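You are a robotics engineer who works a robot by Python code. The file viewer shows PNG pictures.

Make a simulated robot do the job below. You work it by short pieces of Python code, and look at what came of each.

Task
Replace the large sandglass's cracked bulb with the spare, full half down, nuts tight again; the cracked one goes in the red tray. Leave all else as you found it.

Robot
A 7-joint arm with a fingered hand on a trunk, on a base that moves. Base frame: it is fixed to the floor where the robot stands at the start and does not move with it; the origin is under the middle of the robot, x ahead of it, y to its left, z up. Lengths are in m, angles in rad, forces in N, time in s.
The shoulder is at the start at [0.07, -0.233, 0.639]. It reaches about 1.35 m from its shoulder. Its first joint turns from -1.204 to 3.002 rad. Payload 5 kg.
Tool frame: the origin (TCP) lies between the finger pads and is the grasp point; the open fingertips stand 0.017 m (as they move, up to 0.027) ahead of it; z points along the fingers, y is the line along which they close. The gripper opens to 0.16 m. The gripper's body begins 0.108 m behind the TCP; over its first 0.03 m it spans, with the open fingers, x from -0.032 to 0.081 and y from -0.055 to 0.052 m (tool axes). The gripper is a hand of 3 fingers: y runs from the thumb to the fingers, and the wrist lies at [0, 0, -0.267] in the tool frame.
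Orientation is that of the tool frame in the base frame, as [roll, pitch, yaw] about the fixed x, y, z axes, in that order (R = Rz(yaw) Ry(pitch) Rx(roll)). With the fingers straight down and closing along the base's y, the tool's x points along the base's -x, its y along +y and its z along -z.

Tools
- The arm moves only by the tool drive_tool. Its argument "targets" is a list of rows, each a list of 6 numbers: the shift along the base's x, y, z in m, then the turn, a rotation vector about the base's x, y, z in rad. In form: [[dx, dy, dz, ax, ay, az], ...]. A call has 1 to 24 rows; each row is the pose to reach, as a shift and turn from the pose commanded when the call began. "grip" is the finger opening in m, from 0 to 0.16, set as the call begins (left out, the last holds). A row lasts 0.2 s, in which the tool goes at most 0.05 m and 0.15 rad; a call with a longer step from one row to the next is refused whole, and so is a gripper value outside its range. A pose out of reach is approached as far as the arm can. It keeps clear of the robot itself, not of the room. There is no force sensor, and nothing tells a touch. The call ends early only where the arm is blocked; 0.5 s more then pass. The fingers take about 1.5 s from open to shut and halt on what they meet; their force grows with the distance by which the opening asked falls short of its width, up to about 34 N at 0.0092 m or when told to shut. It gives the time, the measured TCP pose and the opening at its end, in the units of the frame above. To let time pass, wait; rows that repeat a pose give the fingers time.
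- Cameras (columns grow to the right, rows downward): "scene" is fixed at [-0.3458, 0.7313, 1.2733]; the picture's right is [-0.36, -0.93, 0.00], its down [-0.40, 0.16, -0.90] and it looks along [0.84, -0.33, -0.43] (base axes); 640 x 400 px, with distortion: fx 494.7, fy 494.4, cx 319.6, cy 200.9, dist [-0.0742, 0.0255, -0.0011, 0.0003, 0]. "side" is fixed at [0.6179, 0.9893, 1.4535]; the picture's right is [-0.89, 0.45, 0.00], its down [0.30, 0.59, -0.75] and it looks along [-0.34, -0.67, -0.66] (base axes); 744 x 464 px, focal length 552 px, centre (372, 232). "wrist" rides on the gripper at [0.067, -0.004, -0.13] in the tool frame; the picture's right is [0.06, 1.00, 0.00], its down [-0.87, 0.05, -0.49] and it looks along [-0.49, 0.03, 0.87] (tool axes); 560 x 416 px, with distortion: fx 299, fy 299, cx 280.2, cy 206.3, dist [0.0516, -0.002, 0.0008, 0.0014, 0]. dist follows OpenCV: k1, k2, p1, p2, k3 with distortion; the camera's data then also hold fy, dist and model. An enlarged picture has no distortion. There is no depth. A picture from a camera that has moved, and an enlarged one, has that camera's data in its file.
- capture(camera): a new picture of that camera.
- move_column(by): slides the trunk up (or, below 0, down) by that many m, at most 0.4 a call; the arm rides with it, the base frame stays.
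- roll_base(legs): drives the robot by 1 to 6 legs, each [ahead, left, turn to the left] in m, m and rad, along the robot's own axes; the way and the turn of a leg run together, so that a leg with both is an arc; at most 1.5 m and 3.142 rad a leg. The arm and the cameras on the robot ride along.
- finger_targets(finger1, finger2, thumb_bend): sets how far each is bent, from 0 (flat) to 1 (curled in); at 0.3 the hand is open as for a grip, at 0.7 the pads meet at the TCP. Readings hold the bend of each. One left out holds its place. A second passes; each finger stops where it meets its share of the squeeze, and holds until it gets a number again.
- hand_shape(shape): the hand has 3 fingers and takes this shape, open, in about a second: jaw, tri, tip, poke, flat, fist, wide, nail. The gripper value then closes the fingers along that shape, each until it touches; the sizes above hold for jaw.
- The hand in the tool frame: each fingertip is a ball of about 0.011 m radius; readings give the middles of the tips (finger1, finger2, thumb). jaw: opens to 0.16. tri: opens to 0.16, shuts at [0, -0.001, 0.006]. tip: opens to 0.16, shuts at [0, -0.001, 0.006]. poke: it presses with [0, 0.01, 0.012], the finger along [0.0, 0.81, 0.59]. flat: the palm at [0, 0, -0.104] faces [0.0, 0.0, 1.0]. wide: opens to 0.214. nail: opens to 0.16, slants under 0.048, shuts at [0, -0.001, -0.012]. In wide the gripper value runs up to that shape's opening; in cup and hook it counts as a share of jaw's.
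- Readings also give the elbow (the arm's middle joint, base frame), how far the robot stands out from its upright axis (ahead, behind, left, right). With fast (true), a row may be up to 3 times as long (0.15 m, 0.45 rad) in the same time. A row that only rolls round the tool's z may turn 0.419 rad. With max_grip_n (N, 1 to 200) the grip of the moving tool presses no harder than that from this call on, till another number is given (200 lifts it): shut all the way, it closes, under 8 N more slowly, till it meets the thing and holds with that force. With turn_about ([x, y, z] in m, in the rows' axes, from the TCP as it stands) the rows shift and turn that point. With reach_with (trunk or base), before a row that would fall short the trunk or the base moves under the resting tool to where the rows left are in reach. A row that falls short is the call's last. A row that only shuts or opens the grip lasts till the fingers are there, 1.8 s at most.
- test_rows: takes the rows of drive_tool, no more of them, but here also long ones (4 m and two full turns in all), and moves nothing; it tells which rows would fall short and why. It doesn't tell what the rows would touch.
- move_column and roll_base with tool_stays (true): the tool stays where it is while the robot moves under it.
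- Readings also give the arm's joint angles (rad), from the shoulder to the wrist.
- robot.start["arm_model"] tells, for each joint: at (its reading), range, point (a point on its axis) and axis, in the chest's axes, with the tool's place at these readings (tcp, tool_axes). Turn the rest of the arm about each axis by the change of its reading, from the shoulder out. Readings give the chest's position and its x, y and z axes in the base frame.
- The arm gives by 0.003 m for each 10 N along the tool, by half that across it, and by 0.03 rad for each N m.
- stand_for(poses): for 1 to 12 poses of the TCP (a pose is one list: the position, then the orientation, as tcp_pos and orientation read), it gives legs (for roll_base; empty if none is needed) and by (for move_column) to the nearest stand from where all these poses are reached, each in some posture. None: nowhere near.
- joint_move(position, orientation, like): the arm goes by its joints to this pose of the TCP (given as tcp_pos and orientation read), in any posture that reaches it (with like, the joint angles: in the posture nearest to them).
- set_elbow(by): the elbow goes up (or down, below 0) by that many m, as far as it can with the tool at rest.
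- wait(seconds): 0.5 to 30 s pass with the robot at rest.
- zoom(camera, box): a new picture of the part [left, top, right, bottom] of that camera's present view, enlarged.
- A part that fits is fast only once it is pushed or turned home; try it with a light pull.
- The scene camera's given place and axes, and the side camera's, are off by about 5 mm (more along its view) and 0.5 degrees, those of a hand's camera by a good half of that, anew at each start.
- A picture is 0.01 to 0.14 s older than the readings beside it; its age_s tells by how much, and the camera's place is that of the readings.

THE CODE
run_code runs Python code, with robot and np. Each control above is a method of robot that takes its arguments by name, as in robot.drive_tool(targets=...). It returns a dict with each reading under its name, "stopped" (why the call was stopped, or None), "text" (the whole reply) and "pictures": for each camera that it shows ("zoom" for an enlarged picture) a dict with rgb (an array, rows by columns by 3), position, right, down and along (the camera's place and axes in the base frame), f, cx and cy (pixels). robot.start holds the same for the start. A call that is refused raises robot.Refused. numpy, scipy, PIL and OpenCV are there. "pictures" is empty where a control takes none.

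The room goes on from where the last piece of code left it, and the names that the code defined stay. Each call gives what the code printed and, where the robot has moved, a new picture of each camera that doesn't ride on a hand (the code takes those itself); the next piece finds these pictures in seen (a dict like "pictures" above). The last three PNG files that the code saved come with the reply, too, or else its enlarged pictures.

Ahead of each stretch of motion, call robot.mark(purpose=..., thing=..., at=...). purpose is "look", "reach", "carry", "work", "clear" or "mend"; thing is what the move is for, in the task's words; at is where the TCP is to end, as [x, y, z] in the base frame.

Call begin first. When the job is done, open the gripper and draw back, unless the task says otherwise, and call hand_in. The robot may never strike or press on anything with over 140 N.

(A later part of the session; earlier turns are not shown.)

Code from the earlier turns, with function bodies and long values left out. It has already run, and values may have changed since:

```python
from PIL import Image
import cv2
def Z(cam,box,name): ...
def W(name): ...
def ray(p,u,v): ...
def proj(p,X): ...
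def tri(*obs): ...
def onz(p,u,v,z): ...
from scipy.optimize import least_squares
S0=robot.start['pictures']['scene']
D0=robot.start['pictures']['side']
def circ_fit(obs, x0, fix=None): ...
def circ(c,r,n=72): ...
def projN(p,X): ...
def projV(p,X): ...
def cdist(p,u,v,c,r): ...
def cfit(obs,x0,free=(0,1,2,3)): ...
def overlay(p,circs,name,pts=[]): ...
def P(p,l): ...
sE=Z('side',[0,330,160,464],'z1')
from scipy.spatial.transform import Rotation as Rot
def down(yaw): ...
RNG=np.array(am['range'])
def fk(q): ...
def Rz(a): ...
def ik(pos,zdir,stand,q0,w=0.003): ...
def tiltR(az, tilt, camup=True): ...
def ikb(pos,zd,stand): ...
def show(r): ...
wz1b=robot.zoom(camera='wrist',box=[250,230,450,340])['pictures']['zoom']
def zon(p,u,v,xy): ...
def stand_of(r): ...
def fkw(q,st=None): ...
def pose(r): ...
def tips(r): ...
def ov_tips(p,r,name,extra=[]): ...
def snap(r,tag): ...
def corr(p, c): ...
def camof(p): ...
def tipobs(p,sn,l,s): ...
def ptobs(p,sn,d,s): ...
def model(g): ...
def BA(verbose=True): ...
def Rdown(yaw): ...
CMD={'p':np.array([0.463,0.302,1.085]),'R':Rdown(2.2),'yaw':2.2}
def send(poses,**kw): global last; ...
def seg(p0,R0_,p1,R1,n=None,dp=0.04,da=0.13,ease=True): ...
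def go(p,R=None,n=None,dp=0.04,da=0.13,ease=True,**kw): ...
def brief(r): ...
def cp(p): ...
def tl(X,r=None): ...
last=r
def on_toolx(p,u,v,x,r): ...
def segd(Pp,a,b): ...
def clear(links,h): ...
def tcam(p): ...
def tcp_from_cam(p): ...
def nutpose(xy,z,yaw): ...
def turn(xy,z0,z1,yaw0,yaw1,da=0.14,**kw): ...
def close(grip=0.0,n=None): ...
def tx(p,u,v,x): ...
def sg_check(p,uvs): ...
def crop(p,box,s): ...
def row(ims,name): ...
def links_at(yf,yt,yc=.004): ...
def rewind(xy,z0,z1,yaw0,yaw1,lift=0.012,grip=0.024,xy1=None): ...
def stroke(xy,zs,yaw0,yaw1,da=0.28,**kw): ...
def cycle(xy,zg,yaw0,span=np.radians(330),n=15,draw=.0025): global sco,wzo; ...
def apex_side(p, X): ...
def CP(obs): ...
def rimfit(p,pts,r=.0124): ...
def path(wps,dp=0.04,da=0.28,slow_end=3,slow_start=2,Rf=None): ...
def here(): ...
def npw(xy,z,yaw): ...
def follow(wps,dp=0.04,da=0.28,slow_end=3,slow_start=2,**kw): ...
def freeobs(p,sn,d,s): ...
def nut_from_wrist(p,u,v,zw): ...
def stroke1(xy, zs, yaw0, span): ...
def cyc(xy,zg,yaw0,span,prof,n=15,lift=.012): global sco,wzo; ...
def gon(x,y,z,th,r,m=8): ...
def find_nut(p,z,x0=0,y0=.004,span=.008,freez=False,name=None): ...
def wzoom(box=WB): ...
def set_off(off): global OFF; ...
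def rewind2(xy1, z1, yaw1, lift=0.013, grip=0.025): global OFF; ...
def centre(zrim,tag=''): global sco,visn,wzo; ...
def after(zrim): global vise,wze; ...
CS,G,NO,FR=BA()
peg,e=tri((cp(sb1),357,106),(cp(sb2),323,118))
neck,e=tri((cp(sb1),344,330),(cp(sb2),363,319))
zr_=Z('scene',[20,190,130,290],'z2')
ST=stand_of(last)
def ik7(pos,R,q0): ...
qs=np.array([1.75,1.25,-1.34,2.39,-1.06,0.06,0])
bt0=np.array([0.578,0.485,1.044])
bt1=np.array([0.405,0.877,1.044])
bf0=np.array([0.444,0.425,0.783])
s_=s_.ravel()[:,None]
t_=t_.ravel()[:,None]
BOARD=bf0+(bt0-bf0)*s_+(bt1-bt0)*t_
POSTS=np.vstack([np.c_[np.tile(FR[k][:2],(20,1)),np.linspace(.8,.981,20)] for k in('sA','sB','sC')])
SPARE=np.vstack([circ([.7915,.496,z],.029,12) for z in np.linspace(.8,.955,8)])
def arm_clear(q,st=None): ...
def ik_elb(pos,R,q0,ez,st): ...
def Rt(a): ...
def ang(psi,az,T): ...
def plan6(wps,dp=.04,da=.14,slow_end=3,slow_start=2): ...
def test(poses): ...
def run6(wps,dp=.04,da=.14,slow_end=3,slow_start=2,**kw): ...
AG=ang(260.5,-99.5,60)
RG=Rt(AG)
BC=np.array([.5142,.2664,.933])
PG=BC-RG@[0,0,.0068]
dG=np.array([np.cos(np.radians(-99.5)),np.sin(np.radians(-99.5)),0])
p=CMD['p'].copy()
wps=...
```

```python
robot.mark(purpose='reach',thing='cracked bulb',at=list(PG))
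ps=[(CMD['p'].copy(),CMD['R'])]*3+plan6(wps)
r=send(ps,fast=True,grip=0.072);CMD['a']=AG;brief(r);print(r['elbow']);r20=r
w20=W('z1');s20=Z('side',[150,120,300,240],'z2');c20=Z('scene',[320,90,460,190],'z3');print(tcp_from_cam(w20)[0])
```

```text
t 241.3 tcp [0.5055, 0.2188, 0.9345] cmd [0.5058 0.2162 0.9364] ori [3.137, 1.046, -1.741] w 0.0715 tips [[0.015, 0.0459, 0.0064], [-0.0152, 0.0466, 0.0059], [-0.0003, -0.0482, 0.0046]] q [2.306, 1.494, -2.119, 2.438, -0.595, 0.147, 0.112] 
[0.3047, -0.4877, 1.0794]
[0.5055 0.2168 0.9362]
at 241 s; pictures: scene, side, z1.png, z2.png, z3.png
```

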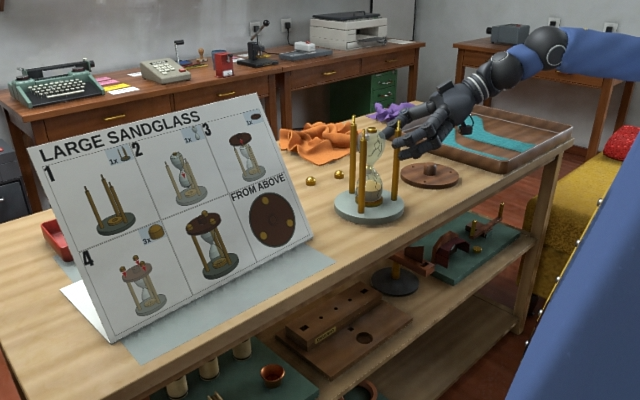

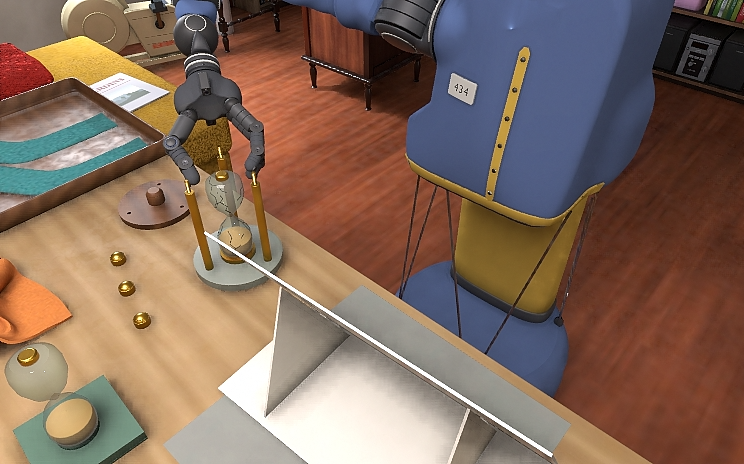

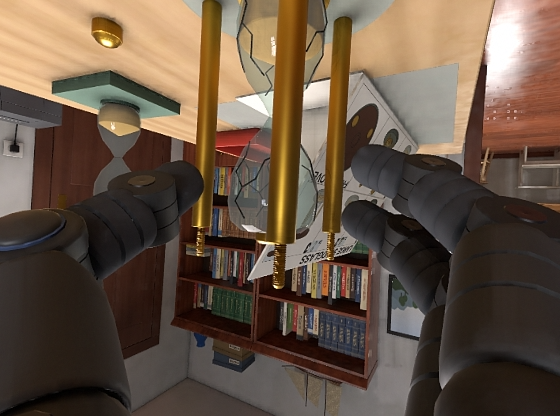

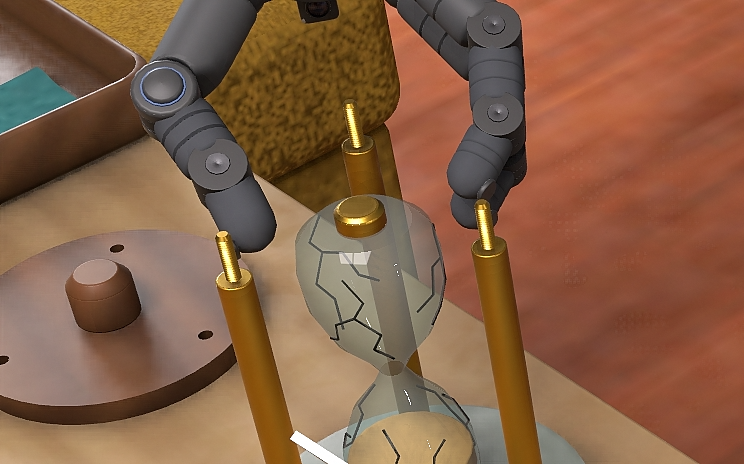

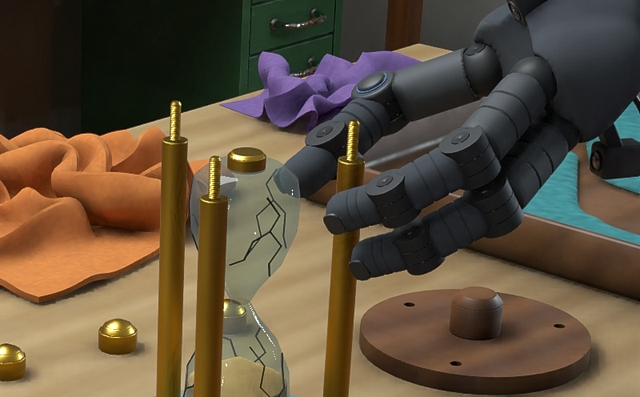

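```python
wz20=Z('wrist',[180,130,370,300],'z1')
im=np.ascontiguousarray(wz20['rgb'].copy());q=cp(wz20)
for x in (FR['sA'],FR['sB'],FR['sC'],neck,peg):
    u,v=proj(q,x);cv2.drawMarker(im,(int(round(u)),int(round(v))),(0,255,0),cv2.MARKER_CROSS,12,1);print(round(u,1),round(v,1))
cv2.polylines(im,[np.round(projV(q,circ(BC,.029))*16).astype(np.int32)],True,(0,255,0),1,cv2.LINE_AA,4)
Image.fromarray(im).resize((1120,828),Image.LANCZOS).save('z1.png')
for x in r20['fingertips']:
    X=PG+RG@x;print(X,[round(np.linalg.norm(X[:2]-FR[k][:2])-.011-.0066,4) for k in('sA','sB')])
```

```text
416.9 318.9
100.9 308.7
291.6 388.9
287.0 -28.1
273.9 279.3
[0.4676 0.2662 0.9202] [np.float64(0.0213), np.float64(0.0836)]
[0.4694 0.2808 0.9466] [np.float64(0.0067), np.float64(0.0807)]
[0.5614 0.2567 0.9344] [np.float64(0.0827), np.float64(0.0081)]
at 241 s; pictures: z1.png
```

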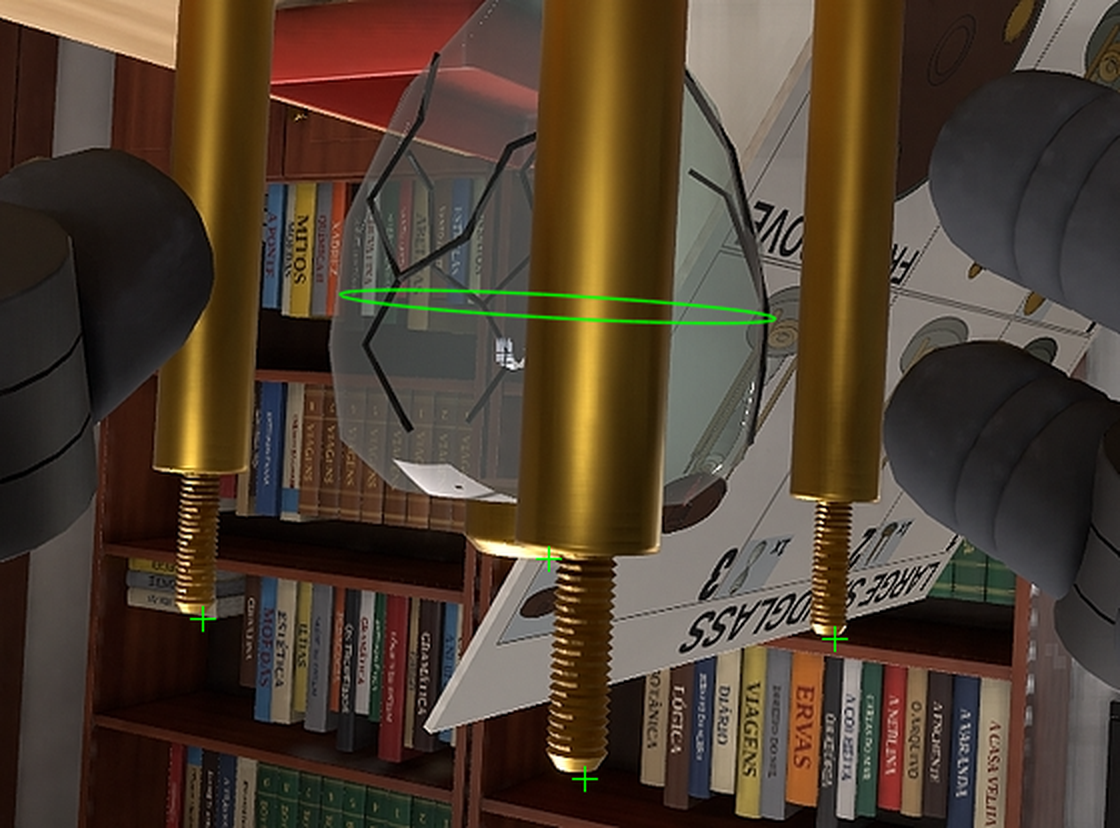

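```python
PG=PG+[.0007,0,0]
r=go(PG,RG,n=6);brief(r)
r=close(0.0,14);brief(r);r21=r
w21=Z('wrist',[150,100,400,320],'z1');s21=Z('side',[160,130,310,300],'z2');c21=Z('scene',[320,100,440,230],'z3');print(tcp_from_cam(w21)[0])
```

```text
t 243.0 tcp [0.5144, 0.2624, 0.9361] cmd [0.5139 0.2606 0.9364] ori [3.14, 1.044, -1.738] w 0.0715 tips [[0.015, 0.0459, 0.0064], [-0.0152, 0.0466, 0.0059], [-0.0003, -0.0482, 0.0046]] q [2.25, 1.377, -2.11, 2.417, -0.518, 0.077, 0.157] 
t 244.7 tcp [0.5147, 0.2623, 0.9362] cmd [0.5139 0.2606 0.9364] ori [3.14, 1.044, -1.738] w 0.0511 tips [[0.0143, 0.0348, 0.0058], [-0.0142, 0.0361, 0.0054], [0.0007, -0.035, 0.0041]] q [2.25, 1.377, -2.11, 2.417, -0.518, 0.077, 0.155] 
[0.5146 0.2602 0.936 ]
at 245 s; pictures: scene, side, z1.png, z2.png, z3.png
```

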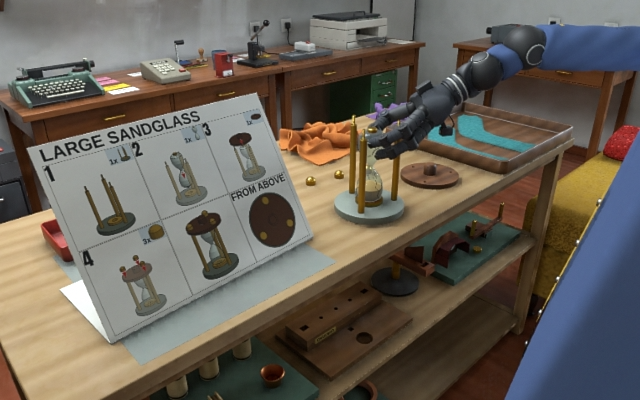

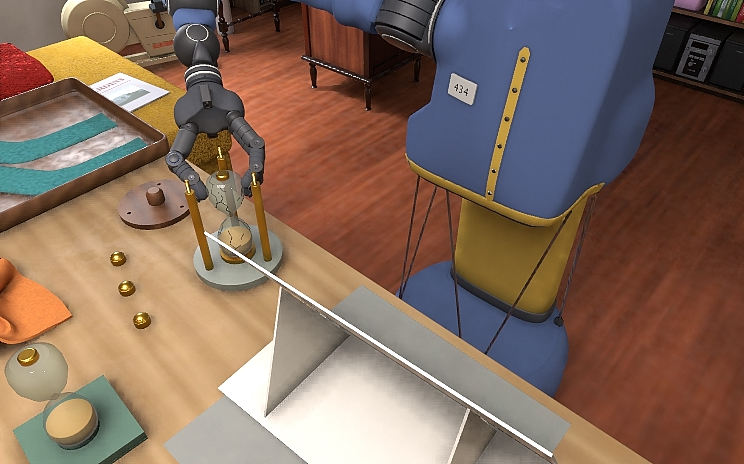

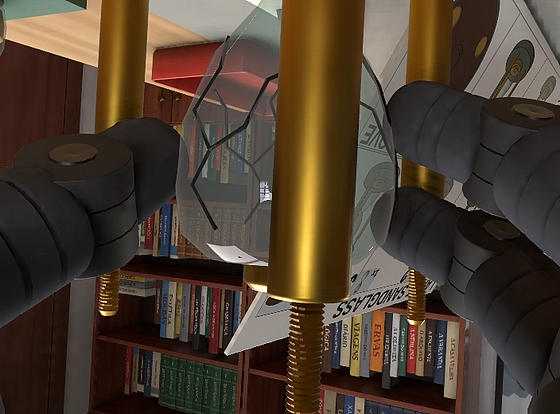

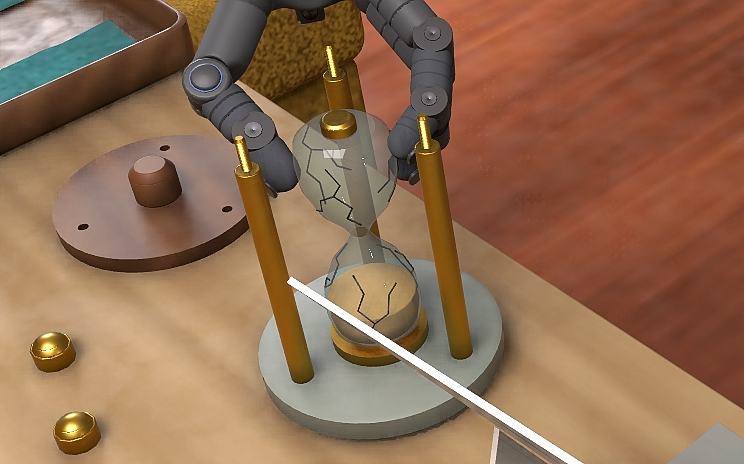

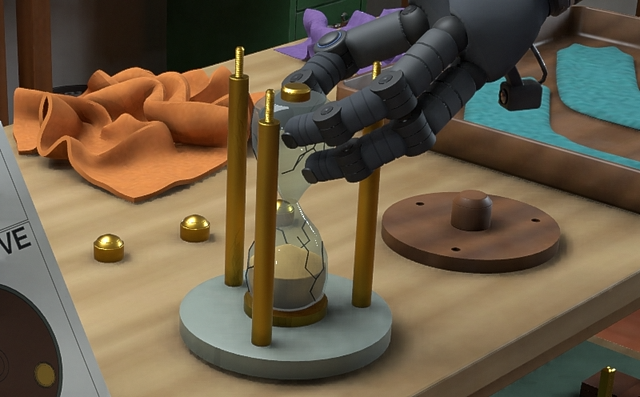

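```python
robot.mark(purpose='carry',thing='cracked bulb',at=[.637,.759,.815])
p=CMD['p'].copy()
r=send([(p+[0,0,d],RG) for d in (.002,.005,.009,.015,.022,.03)]);brief(r);r22=r
w22=Z('wrist',[150,100,400,320],'z1');s22=Z('side',[160,130,310,300],'z2');c22=Z('scene',[320,100,440,230],'z3');print(tcp_from_cam(w22)[0])
```

```text
t 246.3 tcp [0.5139, 0.261, 0.966] cmd [0.5139 0.2606 0.9664] ori [3.14, 1.044, -1.738] w 0.0509 tips [[0.0143, 0.0348, 0.0058], [-0.0142, 0.0361, 0.0054], [0.0007, -0.035, 0.0041]] q [2.281, 1.374, -2.065, 2.41, -0.56, 0.113, 0.206] 
[0.5133 0.2604 0.9674]
at 246 s; pictures: scene, side, z1.png, z2.png, z3.png
```

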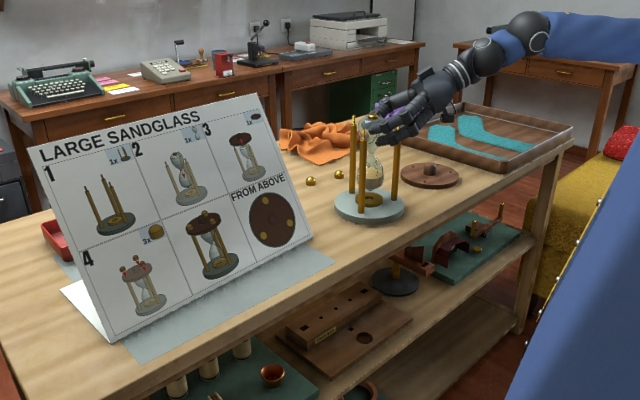

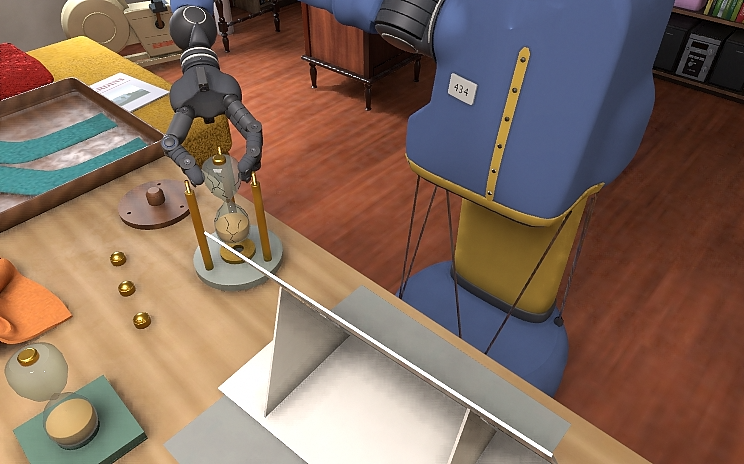

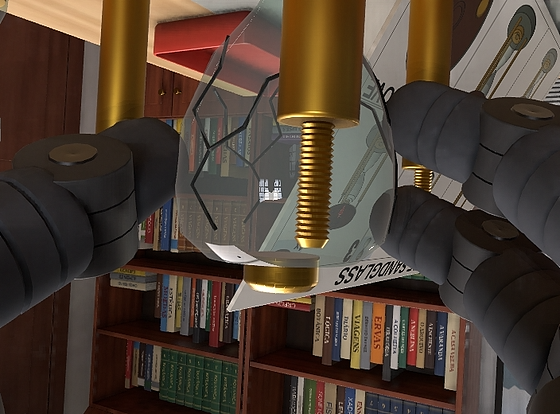

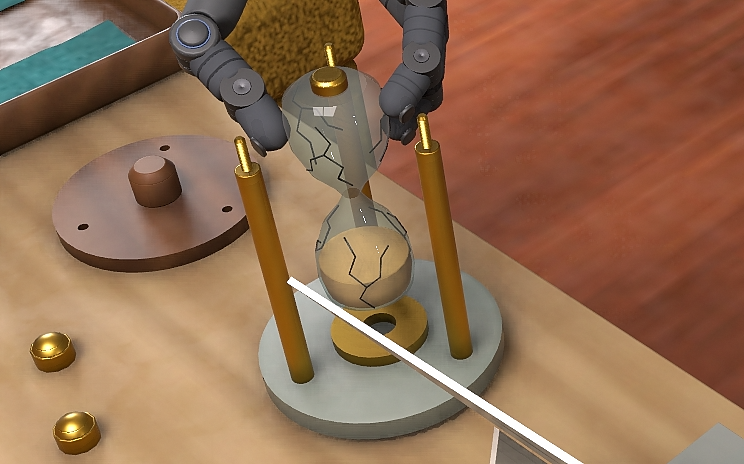

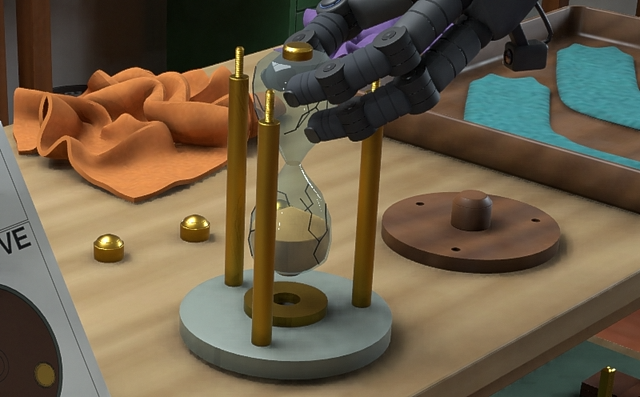

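```python
DN=RG.T@[0,0,-1];GC=np.array([0,0,.0068])
def bulb_pts(p,R): return [(p+R@(GC+DN*s),r_) for s,r_ in((-.026,.012),(0,.03),(.049,.01),(.098,.03),(.124,.012))]
def hand_pts(p,R): return [(p+R@np.array(x),r_) for x,r_ in(([0,.04,0],.03),([0,-.04,0],.02),([0,.06,-.05],.033),([0,-.06,-.05],.02),([0,0,-.135],.058),([.067,0,-.125],.022))]
def check(poses,q0,obs,bulb=True,step=1):
    q=np.array(q0)
    for i,(p,R) in list(enumerate(poses))[::step]:
        # minimum-motion IK
        bx,by,h,cz=ST;Rb=Rz(h);pl=Rb.T@(p-[bx,by,cz]);Rl=Rb.T@R
        f=lambda x:np.r_[fk(x)[0]-pl,.3*Rot.from_matrix(fk(x)[1]@Rl.T).as_rotvec(),.003*(x-q)]
        q=least_squares(f,np.clip(q,RNG[:,0]+.06,RNG[:,1]-.06),bounds=(RNG[:,0]+.05,RNG[:,1]-.05)).x
        hp=hand_pts(p,R);bp=bulb_pts(p,R) if bulb else []
        cl=lambda S,O:round(min([np.linalg.norm(O-c,axis=1).min()-r_ for c,r_ in S]+[9]),3)
        print(i,p,np.round(q,2),'arm',[float(v) for v in arm_clear(q).values()],'hand',[float(cl(hp,O)) for O in obs],'bulb',[float(cl(bp,O)) for O in obs])
AT=ang(120,-60,30);RT=Rt(AT);print('bulb dir',RT@DN)
TC=np.array([.624,.791]);dT=(RT@DN)[:2]
PT_=np.r_[TC-dT*.036,0]-RT@GC
p=CMD['p'].copy()
wps=[[p[0],p[1],1.12,*AG],[.535,.285,1.165,*ang(252,-97,57)],[.66,.45,1.19,*ang(195,-80,42)],[.68,.66,1.13,*ang(140,-64,32)],[PT_[0]+.008,PT_[1]-.012,1.0,*ang(122,-60,30)],[PT_[0],PT_[1],.91,*AT]]
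ps=plan6(wps,da=.2);test(ps);check(ps,last['joint angles'],(BOARD,POSTS,SPARE),step=1)
```

```text
bulb dir [-0.5    0.866 -0.   ]
every row is in reach
fingertips at the last pose, as now bent (base frame): [[0.666, 0.788, 0.912], [0.68, 0.766, 0.897], [0.612, 0.74, 0.907]]
0 [0.5139 0.2606 0.9792] [ 2.29  1.37 -2.05  2.41 -0.57  0.13  0.23] arm [0.279, 0.038, 0.387] hand [0.172, 0.008, 0.292] bulb [0.15, 0.025, 0.301]
1 [0.5139 0.2606 1.0048] [ 2.33  1.36 -2.03  2.4  -0.59  0.16  0.27] arm [0.287, 0.058, 0.392] hand [0.18, 0.014, 0.295] bulb [0.154, 0.025, 0.301]
2 [0.5139 0.2606 1.0433] [ 2.38  1.35 -1.99  2.38 -0.63  0.21  0.32] arm [0.298, 0.091, 0.404] hand [0.193, 0.043, 0.304] bulb [0.16, 0.025, 0.301]
3 [0.5139 0.2606 1.0817] [ 2.43  1.33 -1.96  2.35 -0.66  0.26  0.37] arm [0.31, 0.127, 0.418] hand [0.207, 0.077, 0.316] bulb [0.169, 0.025, 0.302]
4 [0.5139 0.2606 1.1201] [ 2.47  1.31 -1.93  2.32 -0.69  0.32  0.41] arm [0.323, 0.163, 0.435] hand [0.222, 0.114, 0.333] bulb [0.179, 0.037, 0.307]
5 [0.5251 0.2734 1.1537] [ 2.49  1.24 -1.9   2.24 -0.71  0.39  0.52] arm [0.324, 0.196, 0.437] hand [0.221, 0.148, 0.334] bulb [0.177, 0.055, 0.306]
6 [0.5474 0.2988 1.1704] [ 2.47  1.14 -1.9   2.14 -0.72  0.46  0.69] arm [0.307, 0.216, 0.418] hand [0.202, 0.161, 0.316] bulb [0.16, 0.066, 0.295]
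7 [0.5737 0.3258 1.1779] [ 2.43  1.05 -1.89  2.03 -0.74  0.52  0.84] arm [0.288, 0.232, 0.393] hand [0.182, 0.168, 0.291] bulb [0.139, 0.084, 0.28]
8 [0.6    0.3533 1.1831] [ 2.39  0.96 -1.88  1.92 -0.76  0.59  1.  ] arm [0.272, 0.239, 0.369] hand [0.167, 0.179, 0.268] bulb [0.115, 0.11, 0.265]
9 [0.6248 0.3823 1.1867] [ 2.36  0.87 -1.88  1.8  -0.8   0.66  1.15] arm [0.259, 0.251, 0.347] hand [0.157, 0.194, 0.247] bulb [0.093, 0.14, 0.252]
10 [0.6456 0.4129 1.189 ] [ 2.32  0.78 -1.87  1.68 -0.85  0.72  1.29] arm [0.248, 0.266, 0.329] hand [0.155, 0.211, 0.23] bulb [0.076, 0.174, 0.237]
11 [0.6591 0.4457 1.19  ] [ 2.29  0.69 -1.85  1.57 -0.9   0.78  1.44] arm [0.239, 0.282, 0.314] hand [0.144, 0.229, 0.219] bulb [0.071, 0.211, 0.226]
12 [0.6652 0.4817 1.188 ] [ 2.26  0.6  -1.84  1.47 -0.96  0.81  1.59] arm [0.229, 0.298, 0.302] hand [0.132, 0.243, 0.212] bulb [0.078, 0.252, 0.218]
13 [0.6701 0.5192 1.1817] [ 2.24  0.5  -1.83  1.37 -1.02  0.85  1.73] arm [0.219, 0.315, 0.29] hand [0.124, 0.26, 0.206] bulb [0.085, 0.291, 0.212]
14 [0.674  0.5564 1.1726] [ 2.21  0.41 -1.84  1.26 -1.07  0.88  1.86] arm [0.213, 0.307, 0.279] hand [0.123, 0.279, 0.204] bulb [0.092, 0.321, 0.207]
15 [0.6771 0.5928 1.161 ] [ 2.18  0.32 -1.85  1.15 -1.13  0.91  1.97] arm [0.21, 0.286, 0.27] hand [0.126, 0.302, 0.204] bulb [0.101, 0.346, 0.206]
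16 [0.6792 0.6284 1.1466] [ 2.16  0.22 -1.87  1.03 -1.18  0.95  2.06] arm [0.21, 0.267, 0.261] hand [0.128, 0.326, 0.208] bulb [0.11, 0.37, 0.208]
17 [0.68   0.6623 1.1285] [ 2.13  0.13 -1.89  0.92 -1.22  0.98  2.15] arm [0.207, 0.25, 0.252] hand [0.13, 0.351, 0.215] bulb [0.12, 0.394, 0.212]
18 [0.6755 0.6904 1.103 ] [ 2.1   0.07 -1.89  0.85 -1.24  0.97  2.24] arm [0.195, 0.233, 0.24] hand [0.125, 0.368, 0.221] bulb [0.123, 0.411, 0.214]
19 [0.6677 0.7129 1.0729] [ 2.06  0.04 -1.87  0.83 -1.25  0.93  2.32] arm [0.178, 0.216, 0.227] hand [0.116, 0.38, 0.221] bulb [0.123, 0.423, 0.216]
20 [0.6593 0.7309 1.04  ] [ 2.01  0.03 -1.83  0.84 -1.24  0.88  2.4 ] arm [0.16, 0.198, 0.214] hand [0.103, 0.388, 0.208] bulb [0.126, 0.434, 0.22]
21 [0.6523 0.7438 1.0045] [ 1.97  0.03 -1.8   0.87 -1.22  0.82  2.46] arm [0.144, 0.178, 0.2] hand [0.096, 0.385, 0.193] bulb [0.135, 0.442, 0.225]
22 [0.648  0.7515 0.9672] [ 1.92  0.04 -1.78  0.9  -1.19  0.76  2.51] arm [0.132, 0.158, 0.185] hand [0.1, 0.381, 0.177] bulb [0.15, 0.448, 0.23]
23 [0.6455 0.7554 0.9387] [ 1.89  0.05 -1.77  0.93 -1.17  0.71  2.54] arm [0.128, 0.142, 0.175] hand [0.11, 0.378, 0.167] bulb [0.164, 0.451, 0.234]
24 [0.6442 0.7567 0.9196] [ 1.87  0.05 -1.76  0.95 -1.16  0.69  2.55] arm [0.116, 0.132, 0.167] hand [0.119, 0.376, 0.161] bulb [0.173, 0.452, 0.236]
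25 [0.6437 0.7569 0.91  ] [ 1.86  0.06 -1.76  0.96 -1.15  0.68  2.55] arm [0.108, 0.127, 0.162] hand [0.12, 0.375, 0.158] bulb [0.177, 0.452, 0.236]
at 246 s; pictures: scene, side
```

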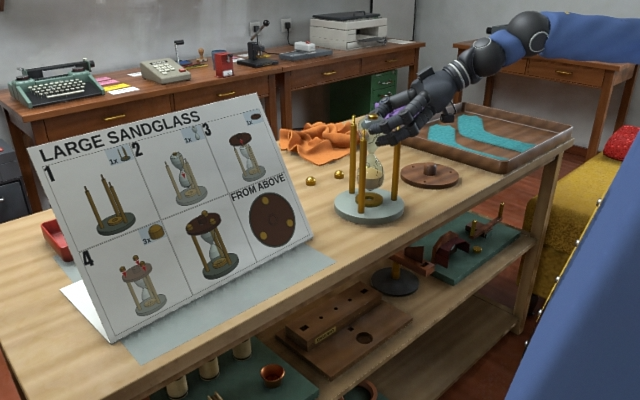

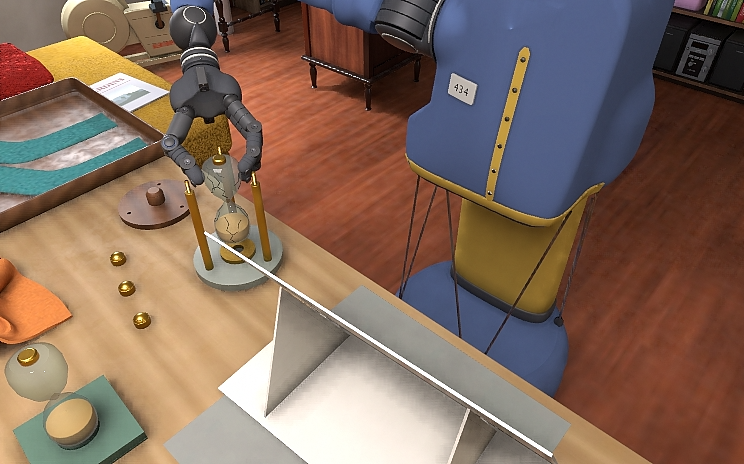

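```python
AT=ang(116,-64,30);RT=Rt(AT);dT=(RT@DN)[:2];PT_=np.r_[TC-dT*.036,0]-RT@GC
wps=[[p[0],p[1],1.125,*AG],[.535,.285,1.168,*ang(252,-97,57)],[.66,.45,1.19,*ang(195,-80,42)],[.68,.66,1.13,*ang(138,-66,32)],[PT_[0]+.008,PT_[1]-.012,1.0,*ang(118,-64,30)],[PT_[0],PT_[1],.915,*AT]]
print(len(plan6(wps,dp=.043,da=.2)))
r=run6(wps,dp=.043,da=.2);brief(r);print(r['elbow'],arm_clear(np.array(r['joint angles'])));r23=r
w23=W('z1');print(tcp_from_cam(w23)[0])
```

```text
24
t 251.6 tcp [0.6415, 0.7562, 0.9154] cmd [0.6413 0.7556 0.915 ] ori [-3.141, -0.526, 2.025] w 0.0506 tips [[0.0143, 0.0348, 0.0058], [-0.0142, 0.0361, 0.0054], [0.0007, -0.035, 0.0041]] q [1.868, 0.098, -1.73, 1.037, -1.127, 0.613, 2.658] 
[0.5207, 0.1979, 1.2046] {'board': np.float64(0.117), 'posts': np.float64(0.134), 'spare': np.float64(0.165)}
[0.6427 0.7553 0.915 ]
at 252 s; pictures: scene, side, z1.png
```

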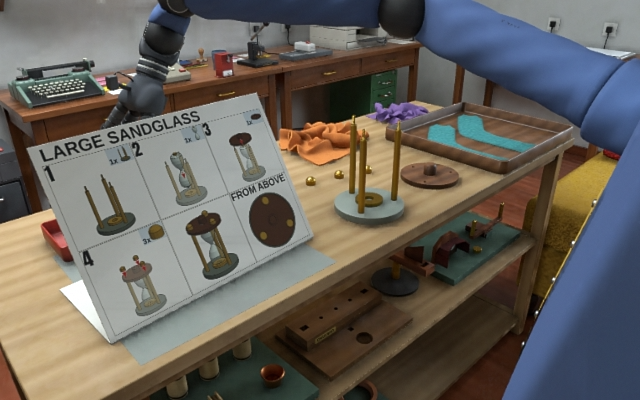

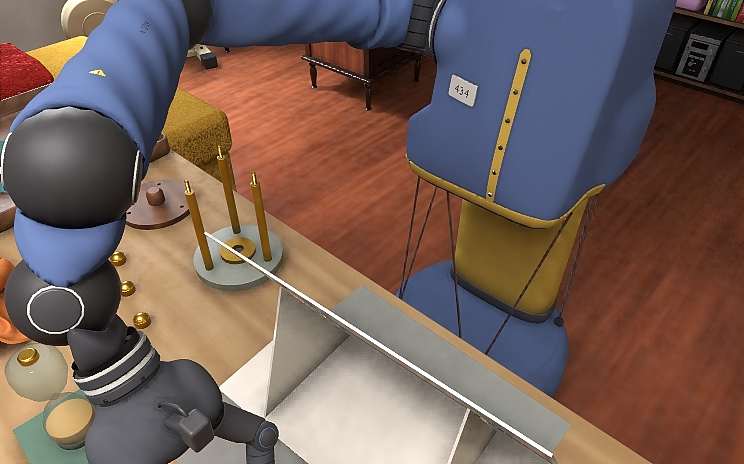

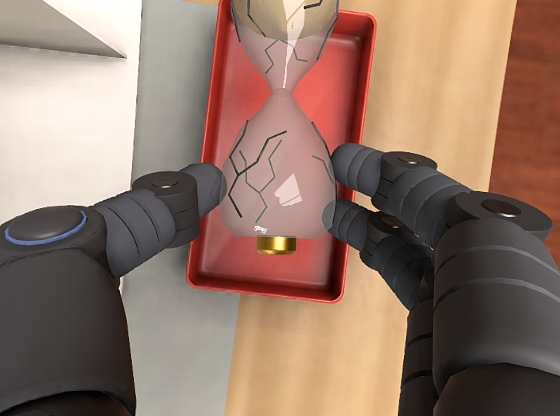

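```python
wz23=Z('wrist',[120,0,440,320],'z1');q=cp(w23)
for z in (.815,.82):
    E=[onz(q,u,v,z) for u,v in [(188,265),(218,10),(344,285),(375,30),(205,287),(325,303),(355,11)]];print(z,np.array(E))
    d=(E[1]-E[0]+E[3]-E[2])[:2];d/=np.linalg.norm(d);n=np.array([d[1],-d[0]]);print('az',np.degrees(np.arctan2(d[1],d[0])),'n',[round(e[:2]@n,4) for e in E[:4]],'d',[round(e[:2]@d,4) for e in E[4:]])
for s in (-.034,-.026,.049): print(s,proj(tcam(w23),GC+DN*s))
# finger knuckles at this opening
print(tx(w23,405,160,.0264),tx(w23,163,182,.012),tx(w23,502,207,.0286))
```

```text
0.815 [[0.6079 0.6757 0.815 ]
 [0.5292 0.8672 0.815 ]
 [0.7275 0.7224 0.815 ]
 [0.6475 0.9177 0.815 ]
 [0.6285 0.6667 0.815 ]
 [0.7208 0.702  0.815 ]
 [0.6256 0.9227 0.815 ]]
az 112.30450662826432 n [np.float64(0.8188), np.float64(0.8187), np.float64(0.9473), np.float64(0.9473)] d [np.float64(0.3783), np.float64(0.376), np.float64(0.6163)]
0.82 [[0.6086 0.6771 0.82  ]
 [0.5315 0.8647 0.82  ]
 [0.7258 0.723  0.82  ]
 [0.6474 0.9143 0.82  ]
 [0.6288 0.6684 0.82  ]
 [0.7192 0.703  0.82  ]
 [0.626  0.9192 0.82  ]]
az 112.30450662826432 n [np.float64(0.82), np.float64(0.82), np.float64(0.9459), np.float64(0.9459)] d [np.float64(0.3797), np.float64(0.3774), np.float64(0.6128)]
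-0.034 [273.0355 255.0117]
-0.026 [273.9038 239.2452]
0.049 [282.0832  91.7017]
[ 0.0264  0.0507 -0.0144] [ 0.012  -0.0472 -0.0179] [ 0.0286  0.0622 -0.0552]
at 252 s; pictures: z1.png
```

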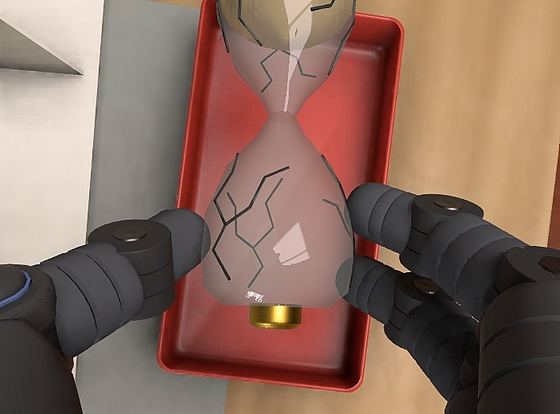

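```python
AT=ang(112.3,-67.7,30);RT=Rt(AT);dT=(RT@DN)[:2];nT=np.array([dT[1],-dT[0]])
TC=np.array([.6286,.794]);PT_=np.r_[TC-dT*.040-nT*.005,0.8135]-RT@GC;print(PT_)
wps=[[PT_[0],PT_[1],.85,*AT],[PT_[0],PT_[1],PT_[2]+.005,*AT]]
ps=plan6(wps,dp=.02,slow_end=3,slow_start=1);check(ps[-1:],last['joint angles'],(BOARD,POSTS,SPARE))
r=send(ps);CMD['a']=AT;brief(r);print(arm_clear(np.array(r['joint angles'])))
w24=W('z1');print(tcp_from_cam(w24)[0])
```

```text
[0.6404 0.7519 0.8194]
0 [0.6404 0.7519 0.8244] [ 1.76  0.13 -1.72  1.12 -1.05  0.48  2.74] arm [0.044, 0.084, 0.115] hand [0.135, 0.362, 0.144] bulb [0.224, 0.445, 0.234]
t 253.4 tcp [0.6414, 0.7522, 0.8244] cmd [0.6404 0.7519 0.8244] ori [3.137, -0.527, 1.963] w 0.0509 tips [[0.0152, 0.0342, 0.0053], [-0.0144, 0.0354, 0.0056], [-0.0001, -0.0368, 0.0035]] q [1.763, 0.143, -1.712, 1.129, -1.054, 0.464, 2.735] 
{'board': np.float64(0.051), 'posts': np.float64(0.088), 'spare': np.float64(0.118)}
[0.6409 0.7523 0.8263]
at 253 s; pictures: scene, side, z1.png
```

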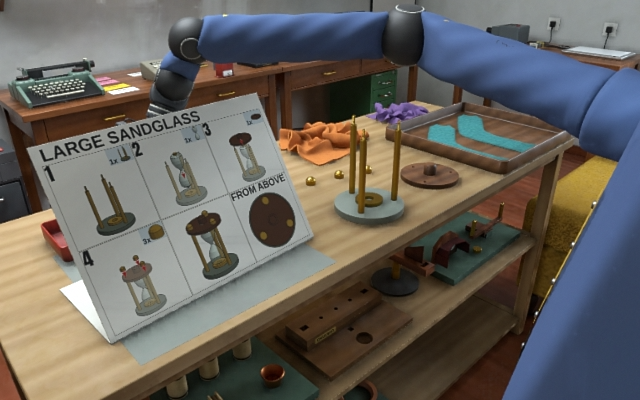

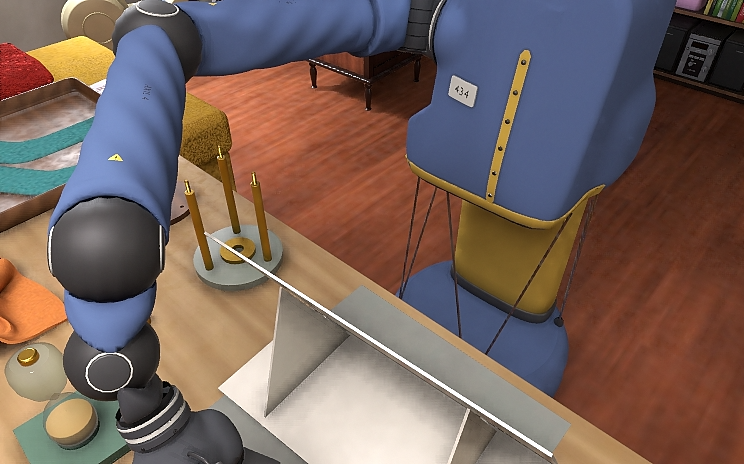

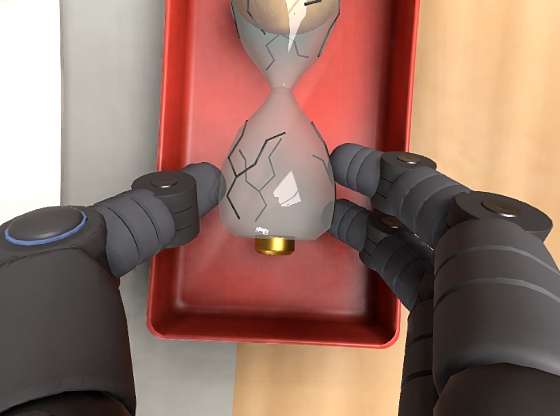

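```python
r=go([PT_[0],PT_[1],0.8182],RT,n=3);brief(r)
w25=W('z1');print(tcp_from_cam(w25)[0])
row([Image.fromarray(w24['rgb']),Image.fromarray(w25['rgb'])],'z1')
```

```text
t 254.4 tcp [0.6407, 0.7529, 0.8197] cmd [0.6404 0.7519 0.8182] ori [3.138, -0.528, 1.963] w 0.051 tips [[0.0146, 0.0342, 0.0042], [-0.0144, 0.0354, 0.0056], [-0.0001, -0.0368, 0.0035]] q [1.754, 0.145, -1.71, 1.134, -1.049, 0.456, 2.735] 
[0.6396 0.7521 0.8183]
at 254 s; pictures: scene, side, z1.png
```

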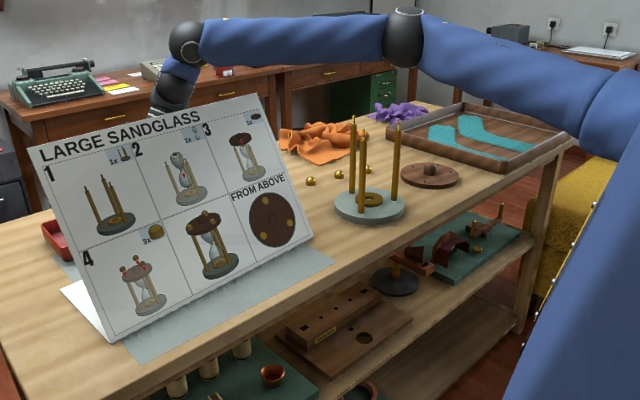

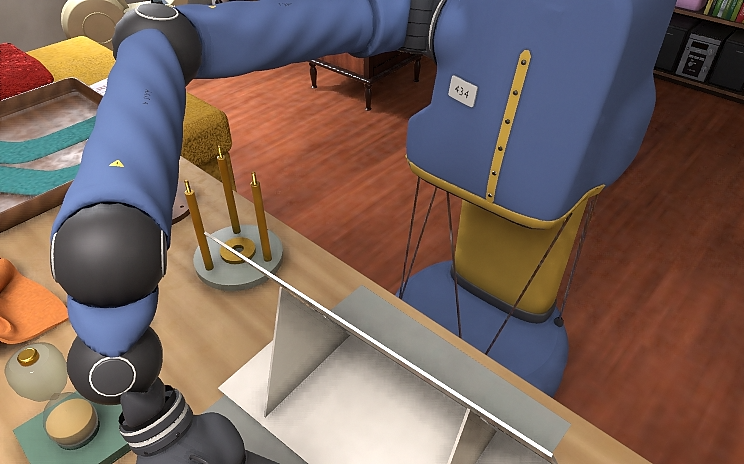

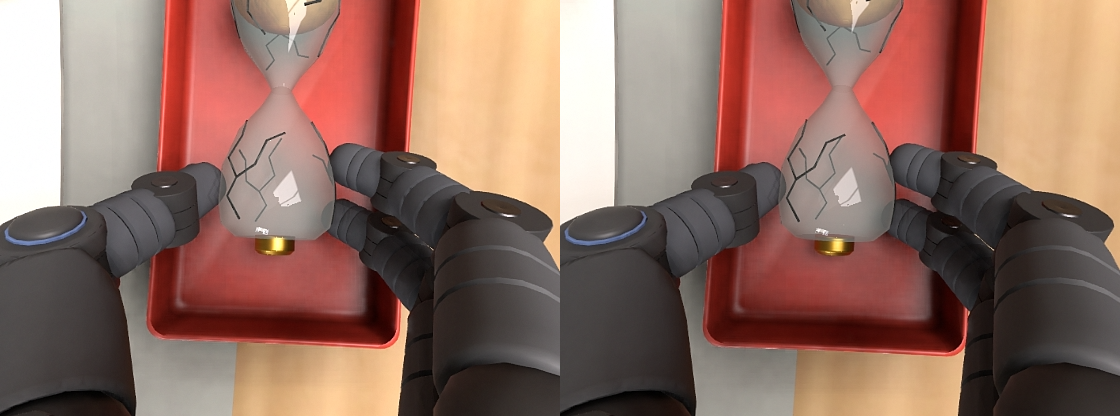

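```python
robot.mark(purpose='clear',thing='cracked bulb',at=[PT_[0],PT_[1],.90])
p=CMD['p'].copy()
r=close(0.061);brief(r)
w26=W('z1')
SC=np.array([.792,.4963,.925]);PS=SC-RG@GC
wps=[[p[0],p[1],.87,*AT],[p[0]+.012,p[1]-.015,.97,*ang(118,-68,30)],[.735,.635,1.07,*ang(180,-82,40)],[PS[0]-.004,PS[1]+.02,1.05,*ang(248,-97,56)],[PS[0],PS[1],PS[2]+.065,*AG]]
ps=plan6(wps,da=.22);test(ps);check(ps,last['joint angles'],(BOARD,POSTS,SPARE),bulb=False,step=2)
```

```text
t 255.3 tcp [0.6386, 0.7514, 0.8191] cmd [0.6404 0.7519 0.8182] ori [-3.138, -0.524, 1.959] w 0.0591 tips [[0.0148, 0.038, 0.0048], [-0.0148, 0.0408, 0.0054], [-0.0004, -0.0424, 0.0041]] q [1.754, 0.14, -1.712, 1.126, -1.056, 0.464, 2.733] 
every row is in reach
fingertips at the last pose, as now bent (base frame): [[0.753, 0.493, 0.978], [0.754, 0.509, 1.003], [0.833, 0.488, 0.991]]
0 [0.6404 0.7519 0.8314] [ 1.76  0.13 -1.71  1.11 -1.06  0.47  2.73] arm [0.049, 0.085, 0.12] hand [0.131, 0.362, 0.144] bulb [9.0, 9.0, 9.0]
2 [0.6416 0.7505 0.8976] [ 1.83  0.12 -1.7   1.08 -1.11  0.54  2.72] arm [0.099, 0.118, 0.153] hand [0.108, 0.362, 0.151] bulb [9.0, 9.0, 9.0]
4 [0.6537 0.7354 0.9745] [ 1.93  0.12 -1.73  1.03 -1.15  0.64  2.6 ] arm [0.124, 0.162, 0.176] hand [0.094, 0.363, 0.168] bulb [9.0, 9.0, 9.0]
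6 [0.6862 0.6989 1.032 ] [ 2.01  0.19 -1.79  1.08 -1.06  0.71  2.26] arm [0.152, 0.204, 0.177] hand [0.11, 0.348, 0.171] bulb [9.0, 9.0, 9.0]
8 [0.7181 0.6601 1.0629] [ 2.06  0.3  -1.86  1.17 -0.91  0.72  1.89] arm [0.169, 0.237, 0.175] hand [0.139, 0.324, 0.129] bulb [9.0, 9.0, 9.0]
10 [0.7437 0.6187 1.0697] [ 2.09  0.41 -1.92  1.29 -0.74  0.67  1.53] arm [0.169, 0.267, 0.163] hand [0.142, 0.304, 0.095] bulb [9.0, 9.0, 9.0]
12 [0.7647 0.5739 1.0661] [ 2.13  0.53 -2.    1.42 -0.57  0.59  1.15] arm [0.168, 0.27, 0.15] hand [0.135, 0.245, 0.071] bulb [9.0, 9.0, 9.0]
14 [0.7816 0.5294 1.0572] [ 2.16  0.63 -2.08  1.54 -0.4   0.48  0.73] arm [0.173, 0.242, 0.136] hand [0.132, 0.209, 0.067] bulb [9.0, 9.0, 9.0]
16 [0.7899 0.4978 1.0223] [ 2.15  0.72 -2.16  1.64 -0.25  0.35  0.38] arm [0.173, 0.2, 0.108] hand [0.115, 0.193, 0.042] bulb [9.0, 9.0, 9.0]
18 [0.791  0.4905 0.9934] [ 2.12  0.74 -2.19  1.67 -0.2   0.3   0.27] arm [0.172, 0.178, 0.087] hand [0.118, 0.18, 0.01] bulb [9.0, 9.0, 9.0]
at 255 s; pictures: scene, side, z1.png
```

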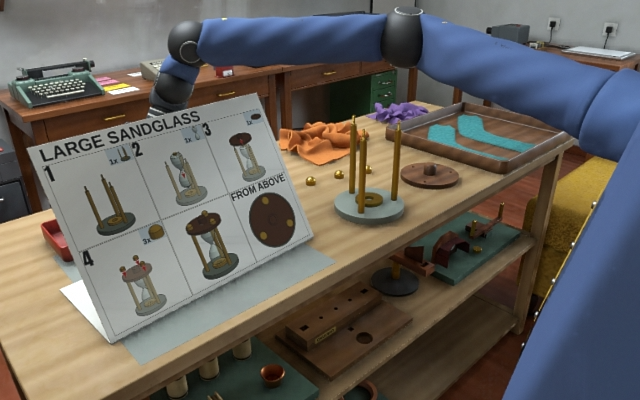

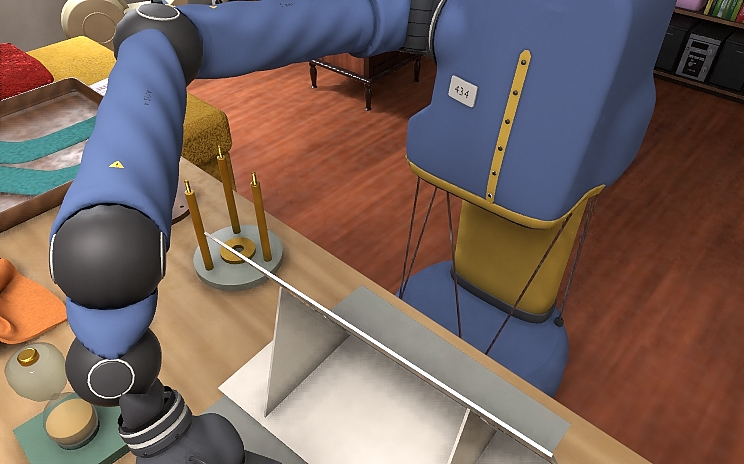

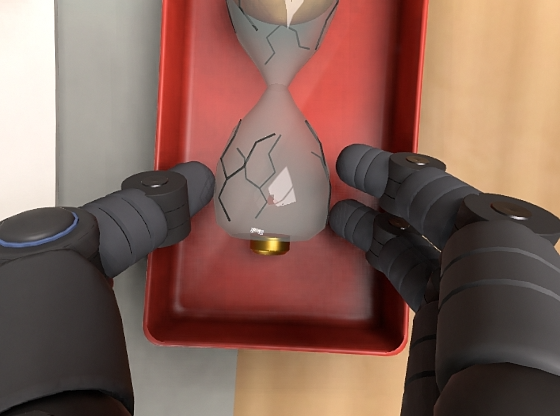

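```python
r=send([(p+[0,0,d],RT) for d in (.004,.012,.026,.045,.065)]);brief(r)
w27=W('z1')
robot.mark(purpose='reach',thing='spare bulb',at=list(PS))
wps=[[p[0]+.012,p[1]-.015,.97,*ang(118,-68,30)],[.735,.635,1.07,*ang(180,-82,40)],[PS[0]-.004,PS[1]+.02,1.055,*ang(248,-97,56)],[PS[0],PS[1],PS[2]+.06,*AG]]
r=run6(wps,da=.22,grip=0.078);brief(r);r28=r
w28=W('z2');s28=Z('side',[0,270,200,464],'z3');print(tcp_from_cam(w28)[0])
```

```text
t 256.9 tcp [0.6417, 0.754, 0.884] cmd [0.6404 0.7519 0.8832] ori [-3.138, -0.524, 1.959] w 0.0605 tips [[0.0148, 0.0405, 0.006], [-0.0148, 0.0408, 0.0054], [-0.0004, -0.0424, 0.0041]] q [1.819, 0.127, -1.698, 1.094, -1.107, 0.52, 2.731] 
t 260.9 tcp [0.7902, 0.4916, 0.9878] cmd [0.791  0.4905 0.9884] ori [-3.14, 1.049, -1.742] w 0.0775 tips [[0.0143, 0.0485, 0.0055], [-0.015, 0.0487, 0.0057], [-0.0005, -0.0506, 0.005]] q [2.1, 0.756, -2.143, 1.679, -0.23, 0.284, 0.244] 
[0.79   0.4912 0.9884]
at 261 s; pictures: scene, side, z1.png, z2.png, z3.png
```

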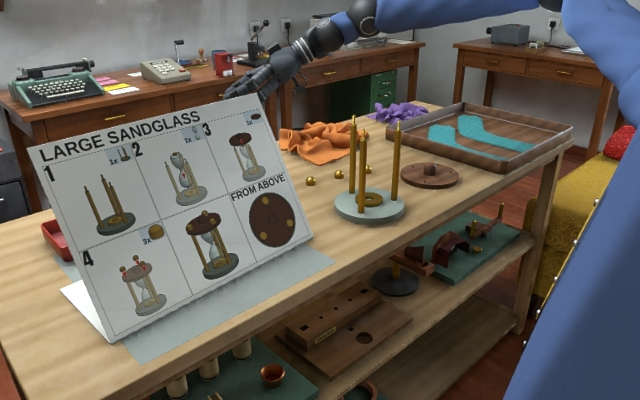

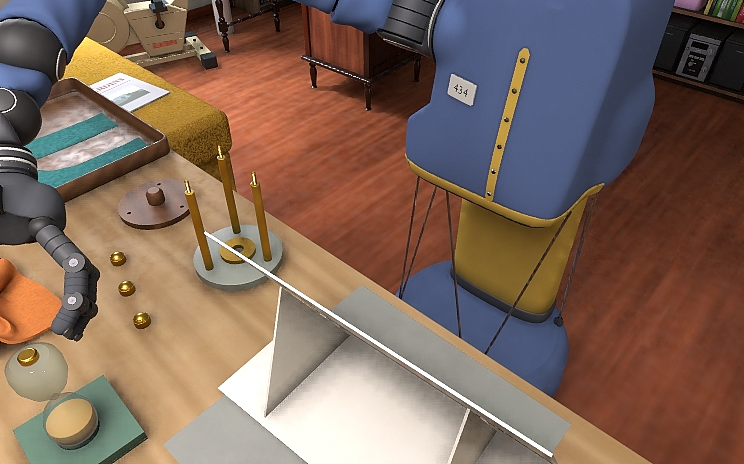

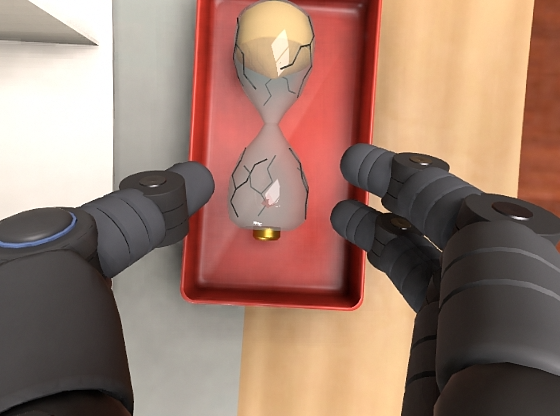

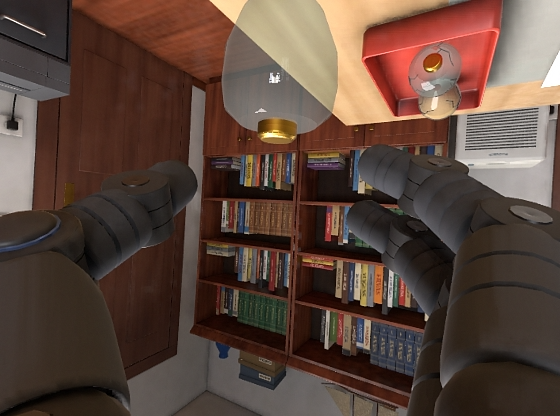

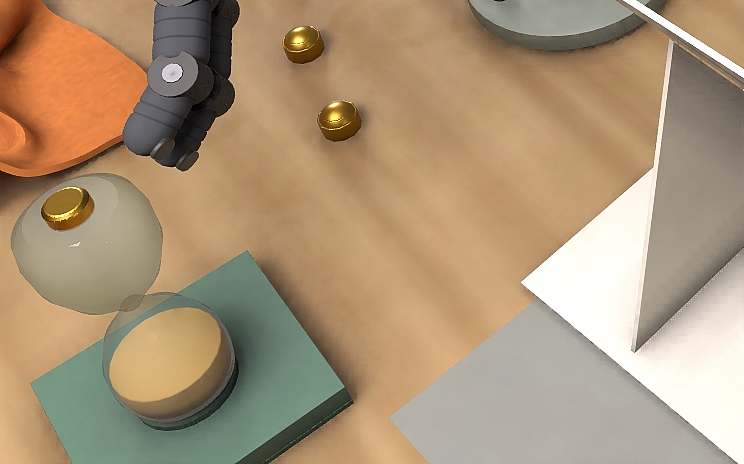

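```python
wz28=Z('wrist',[205,40,355,160],'z1');sz28=Z('side',[0,325,110,410],'z2')
print(tri((cp(w28),277,136),(cp(sE),96,86)))
print('neck',tri((cp(w20),119,157),(cp(sE),190,231)))
```

```text
(array([0.792 , 0.4963, 0.9585]), [0.0002, 0.0002])
neck (array([0.7923, 0.4973, 0.8775]), [0.0004, 0.0004])
at 261 s; pictures: z1.png, z2.png
```

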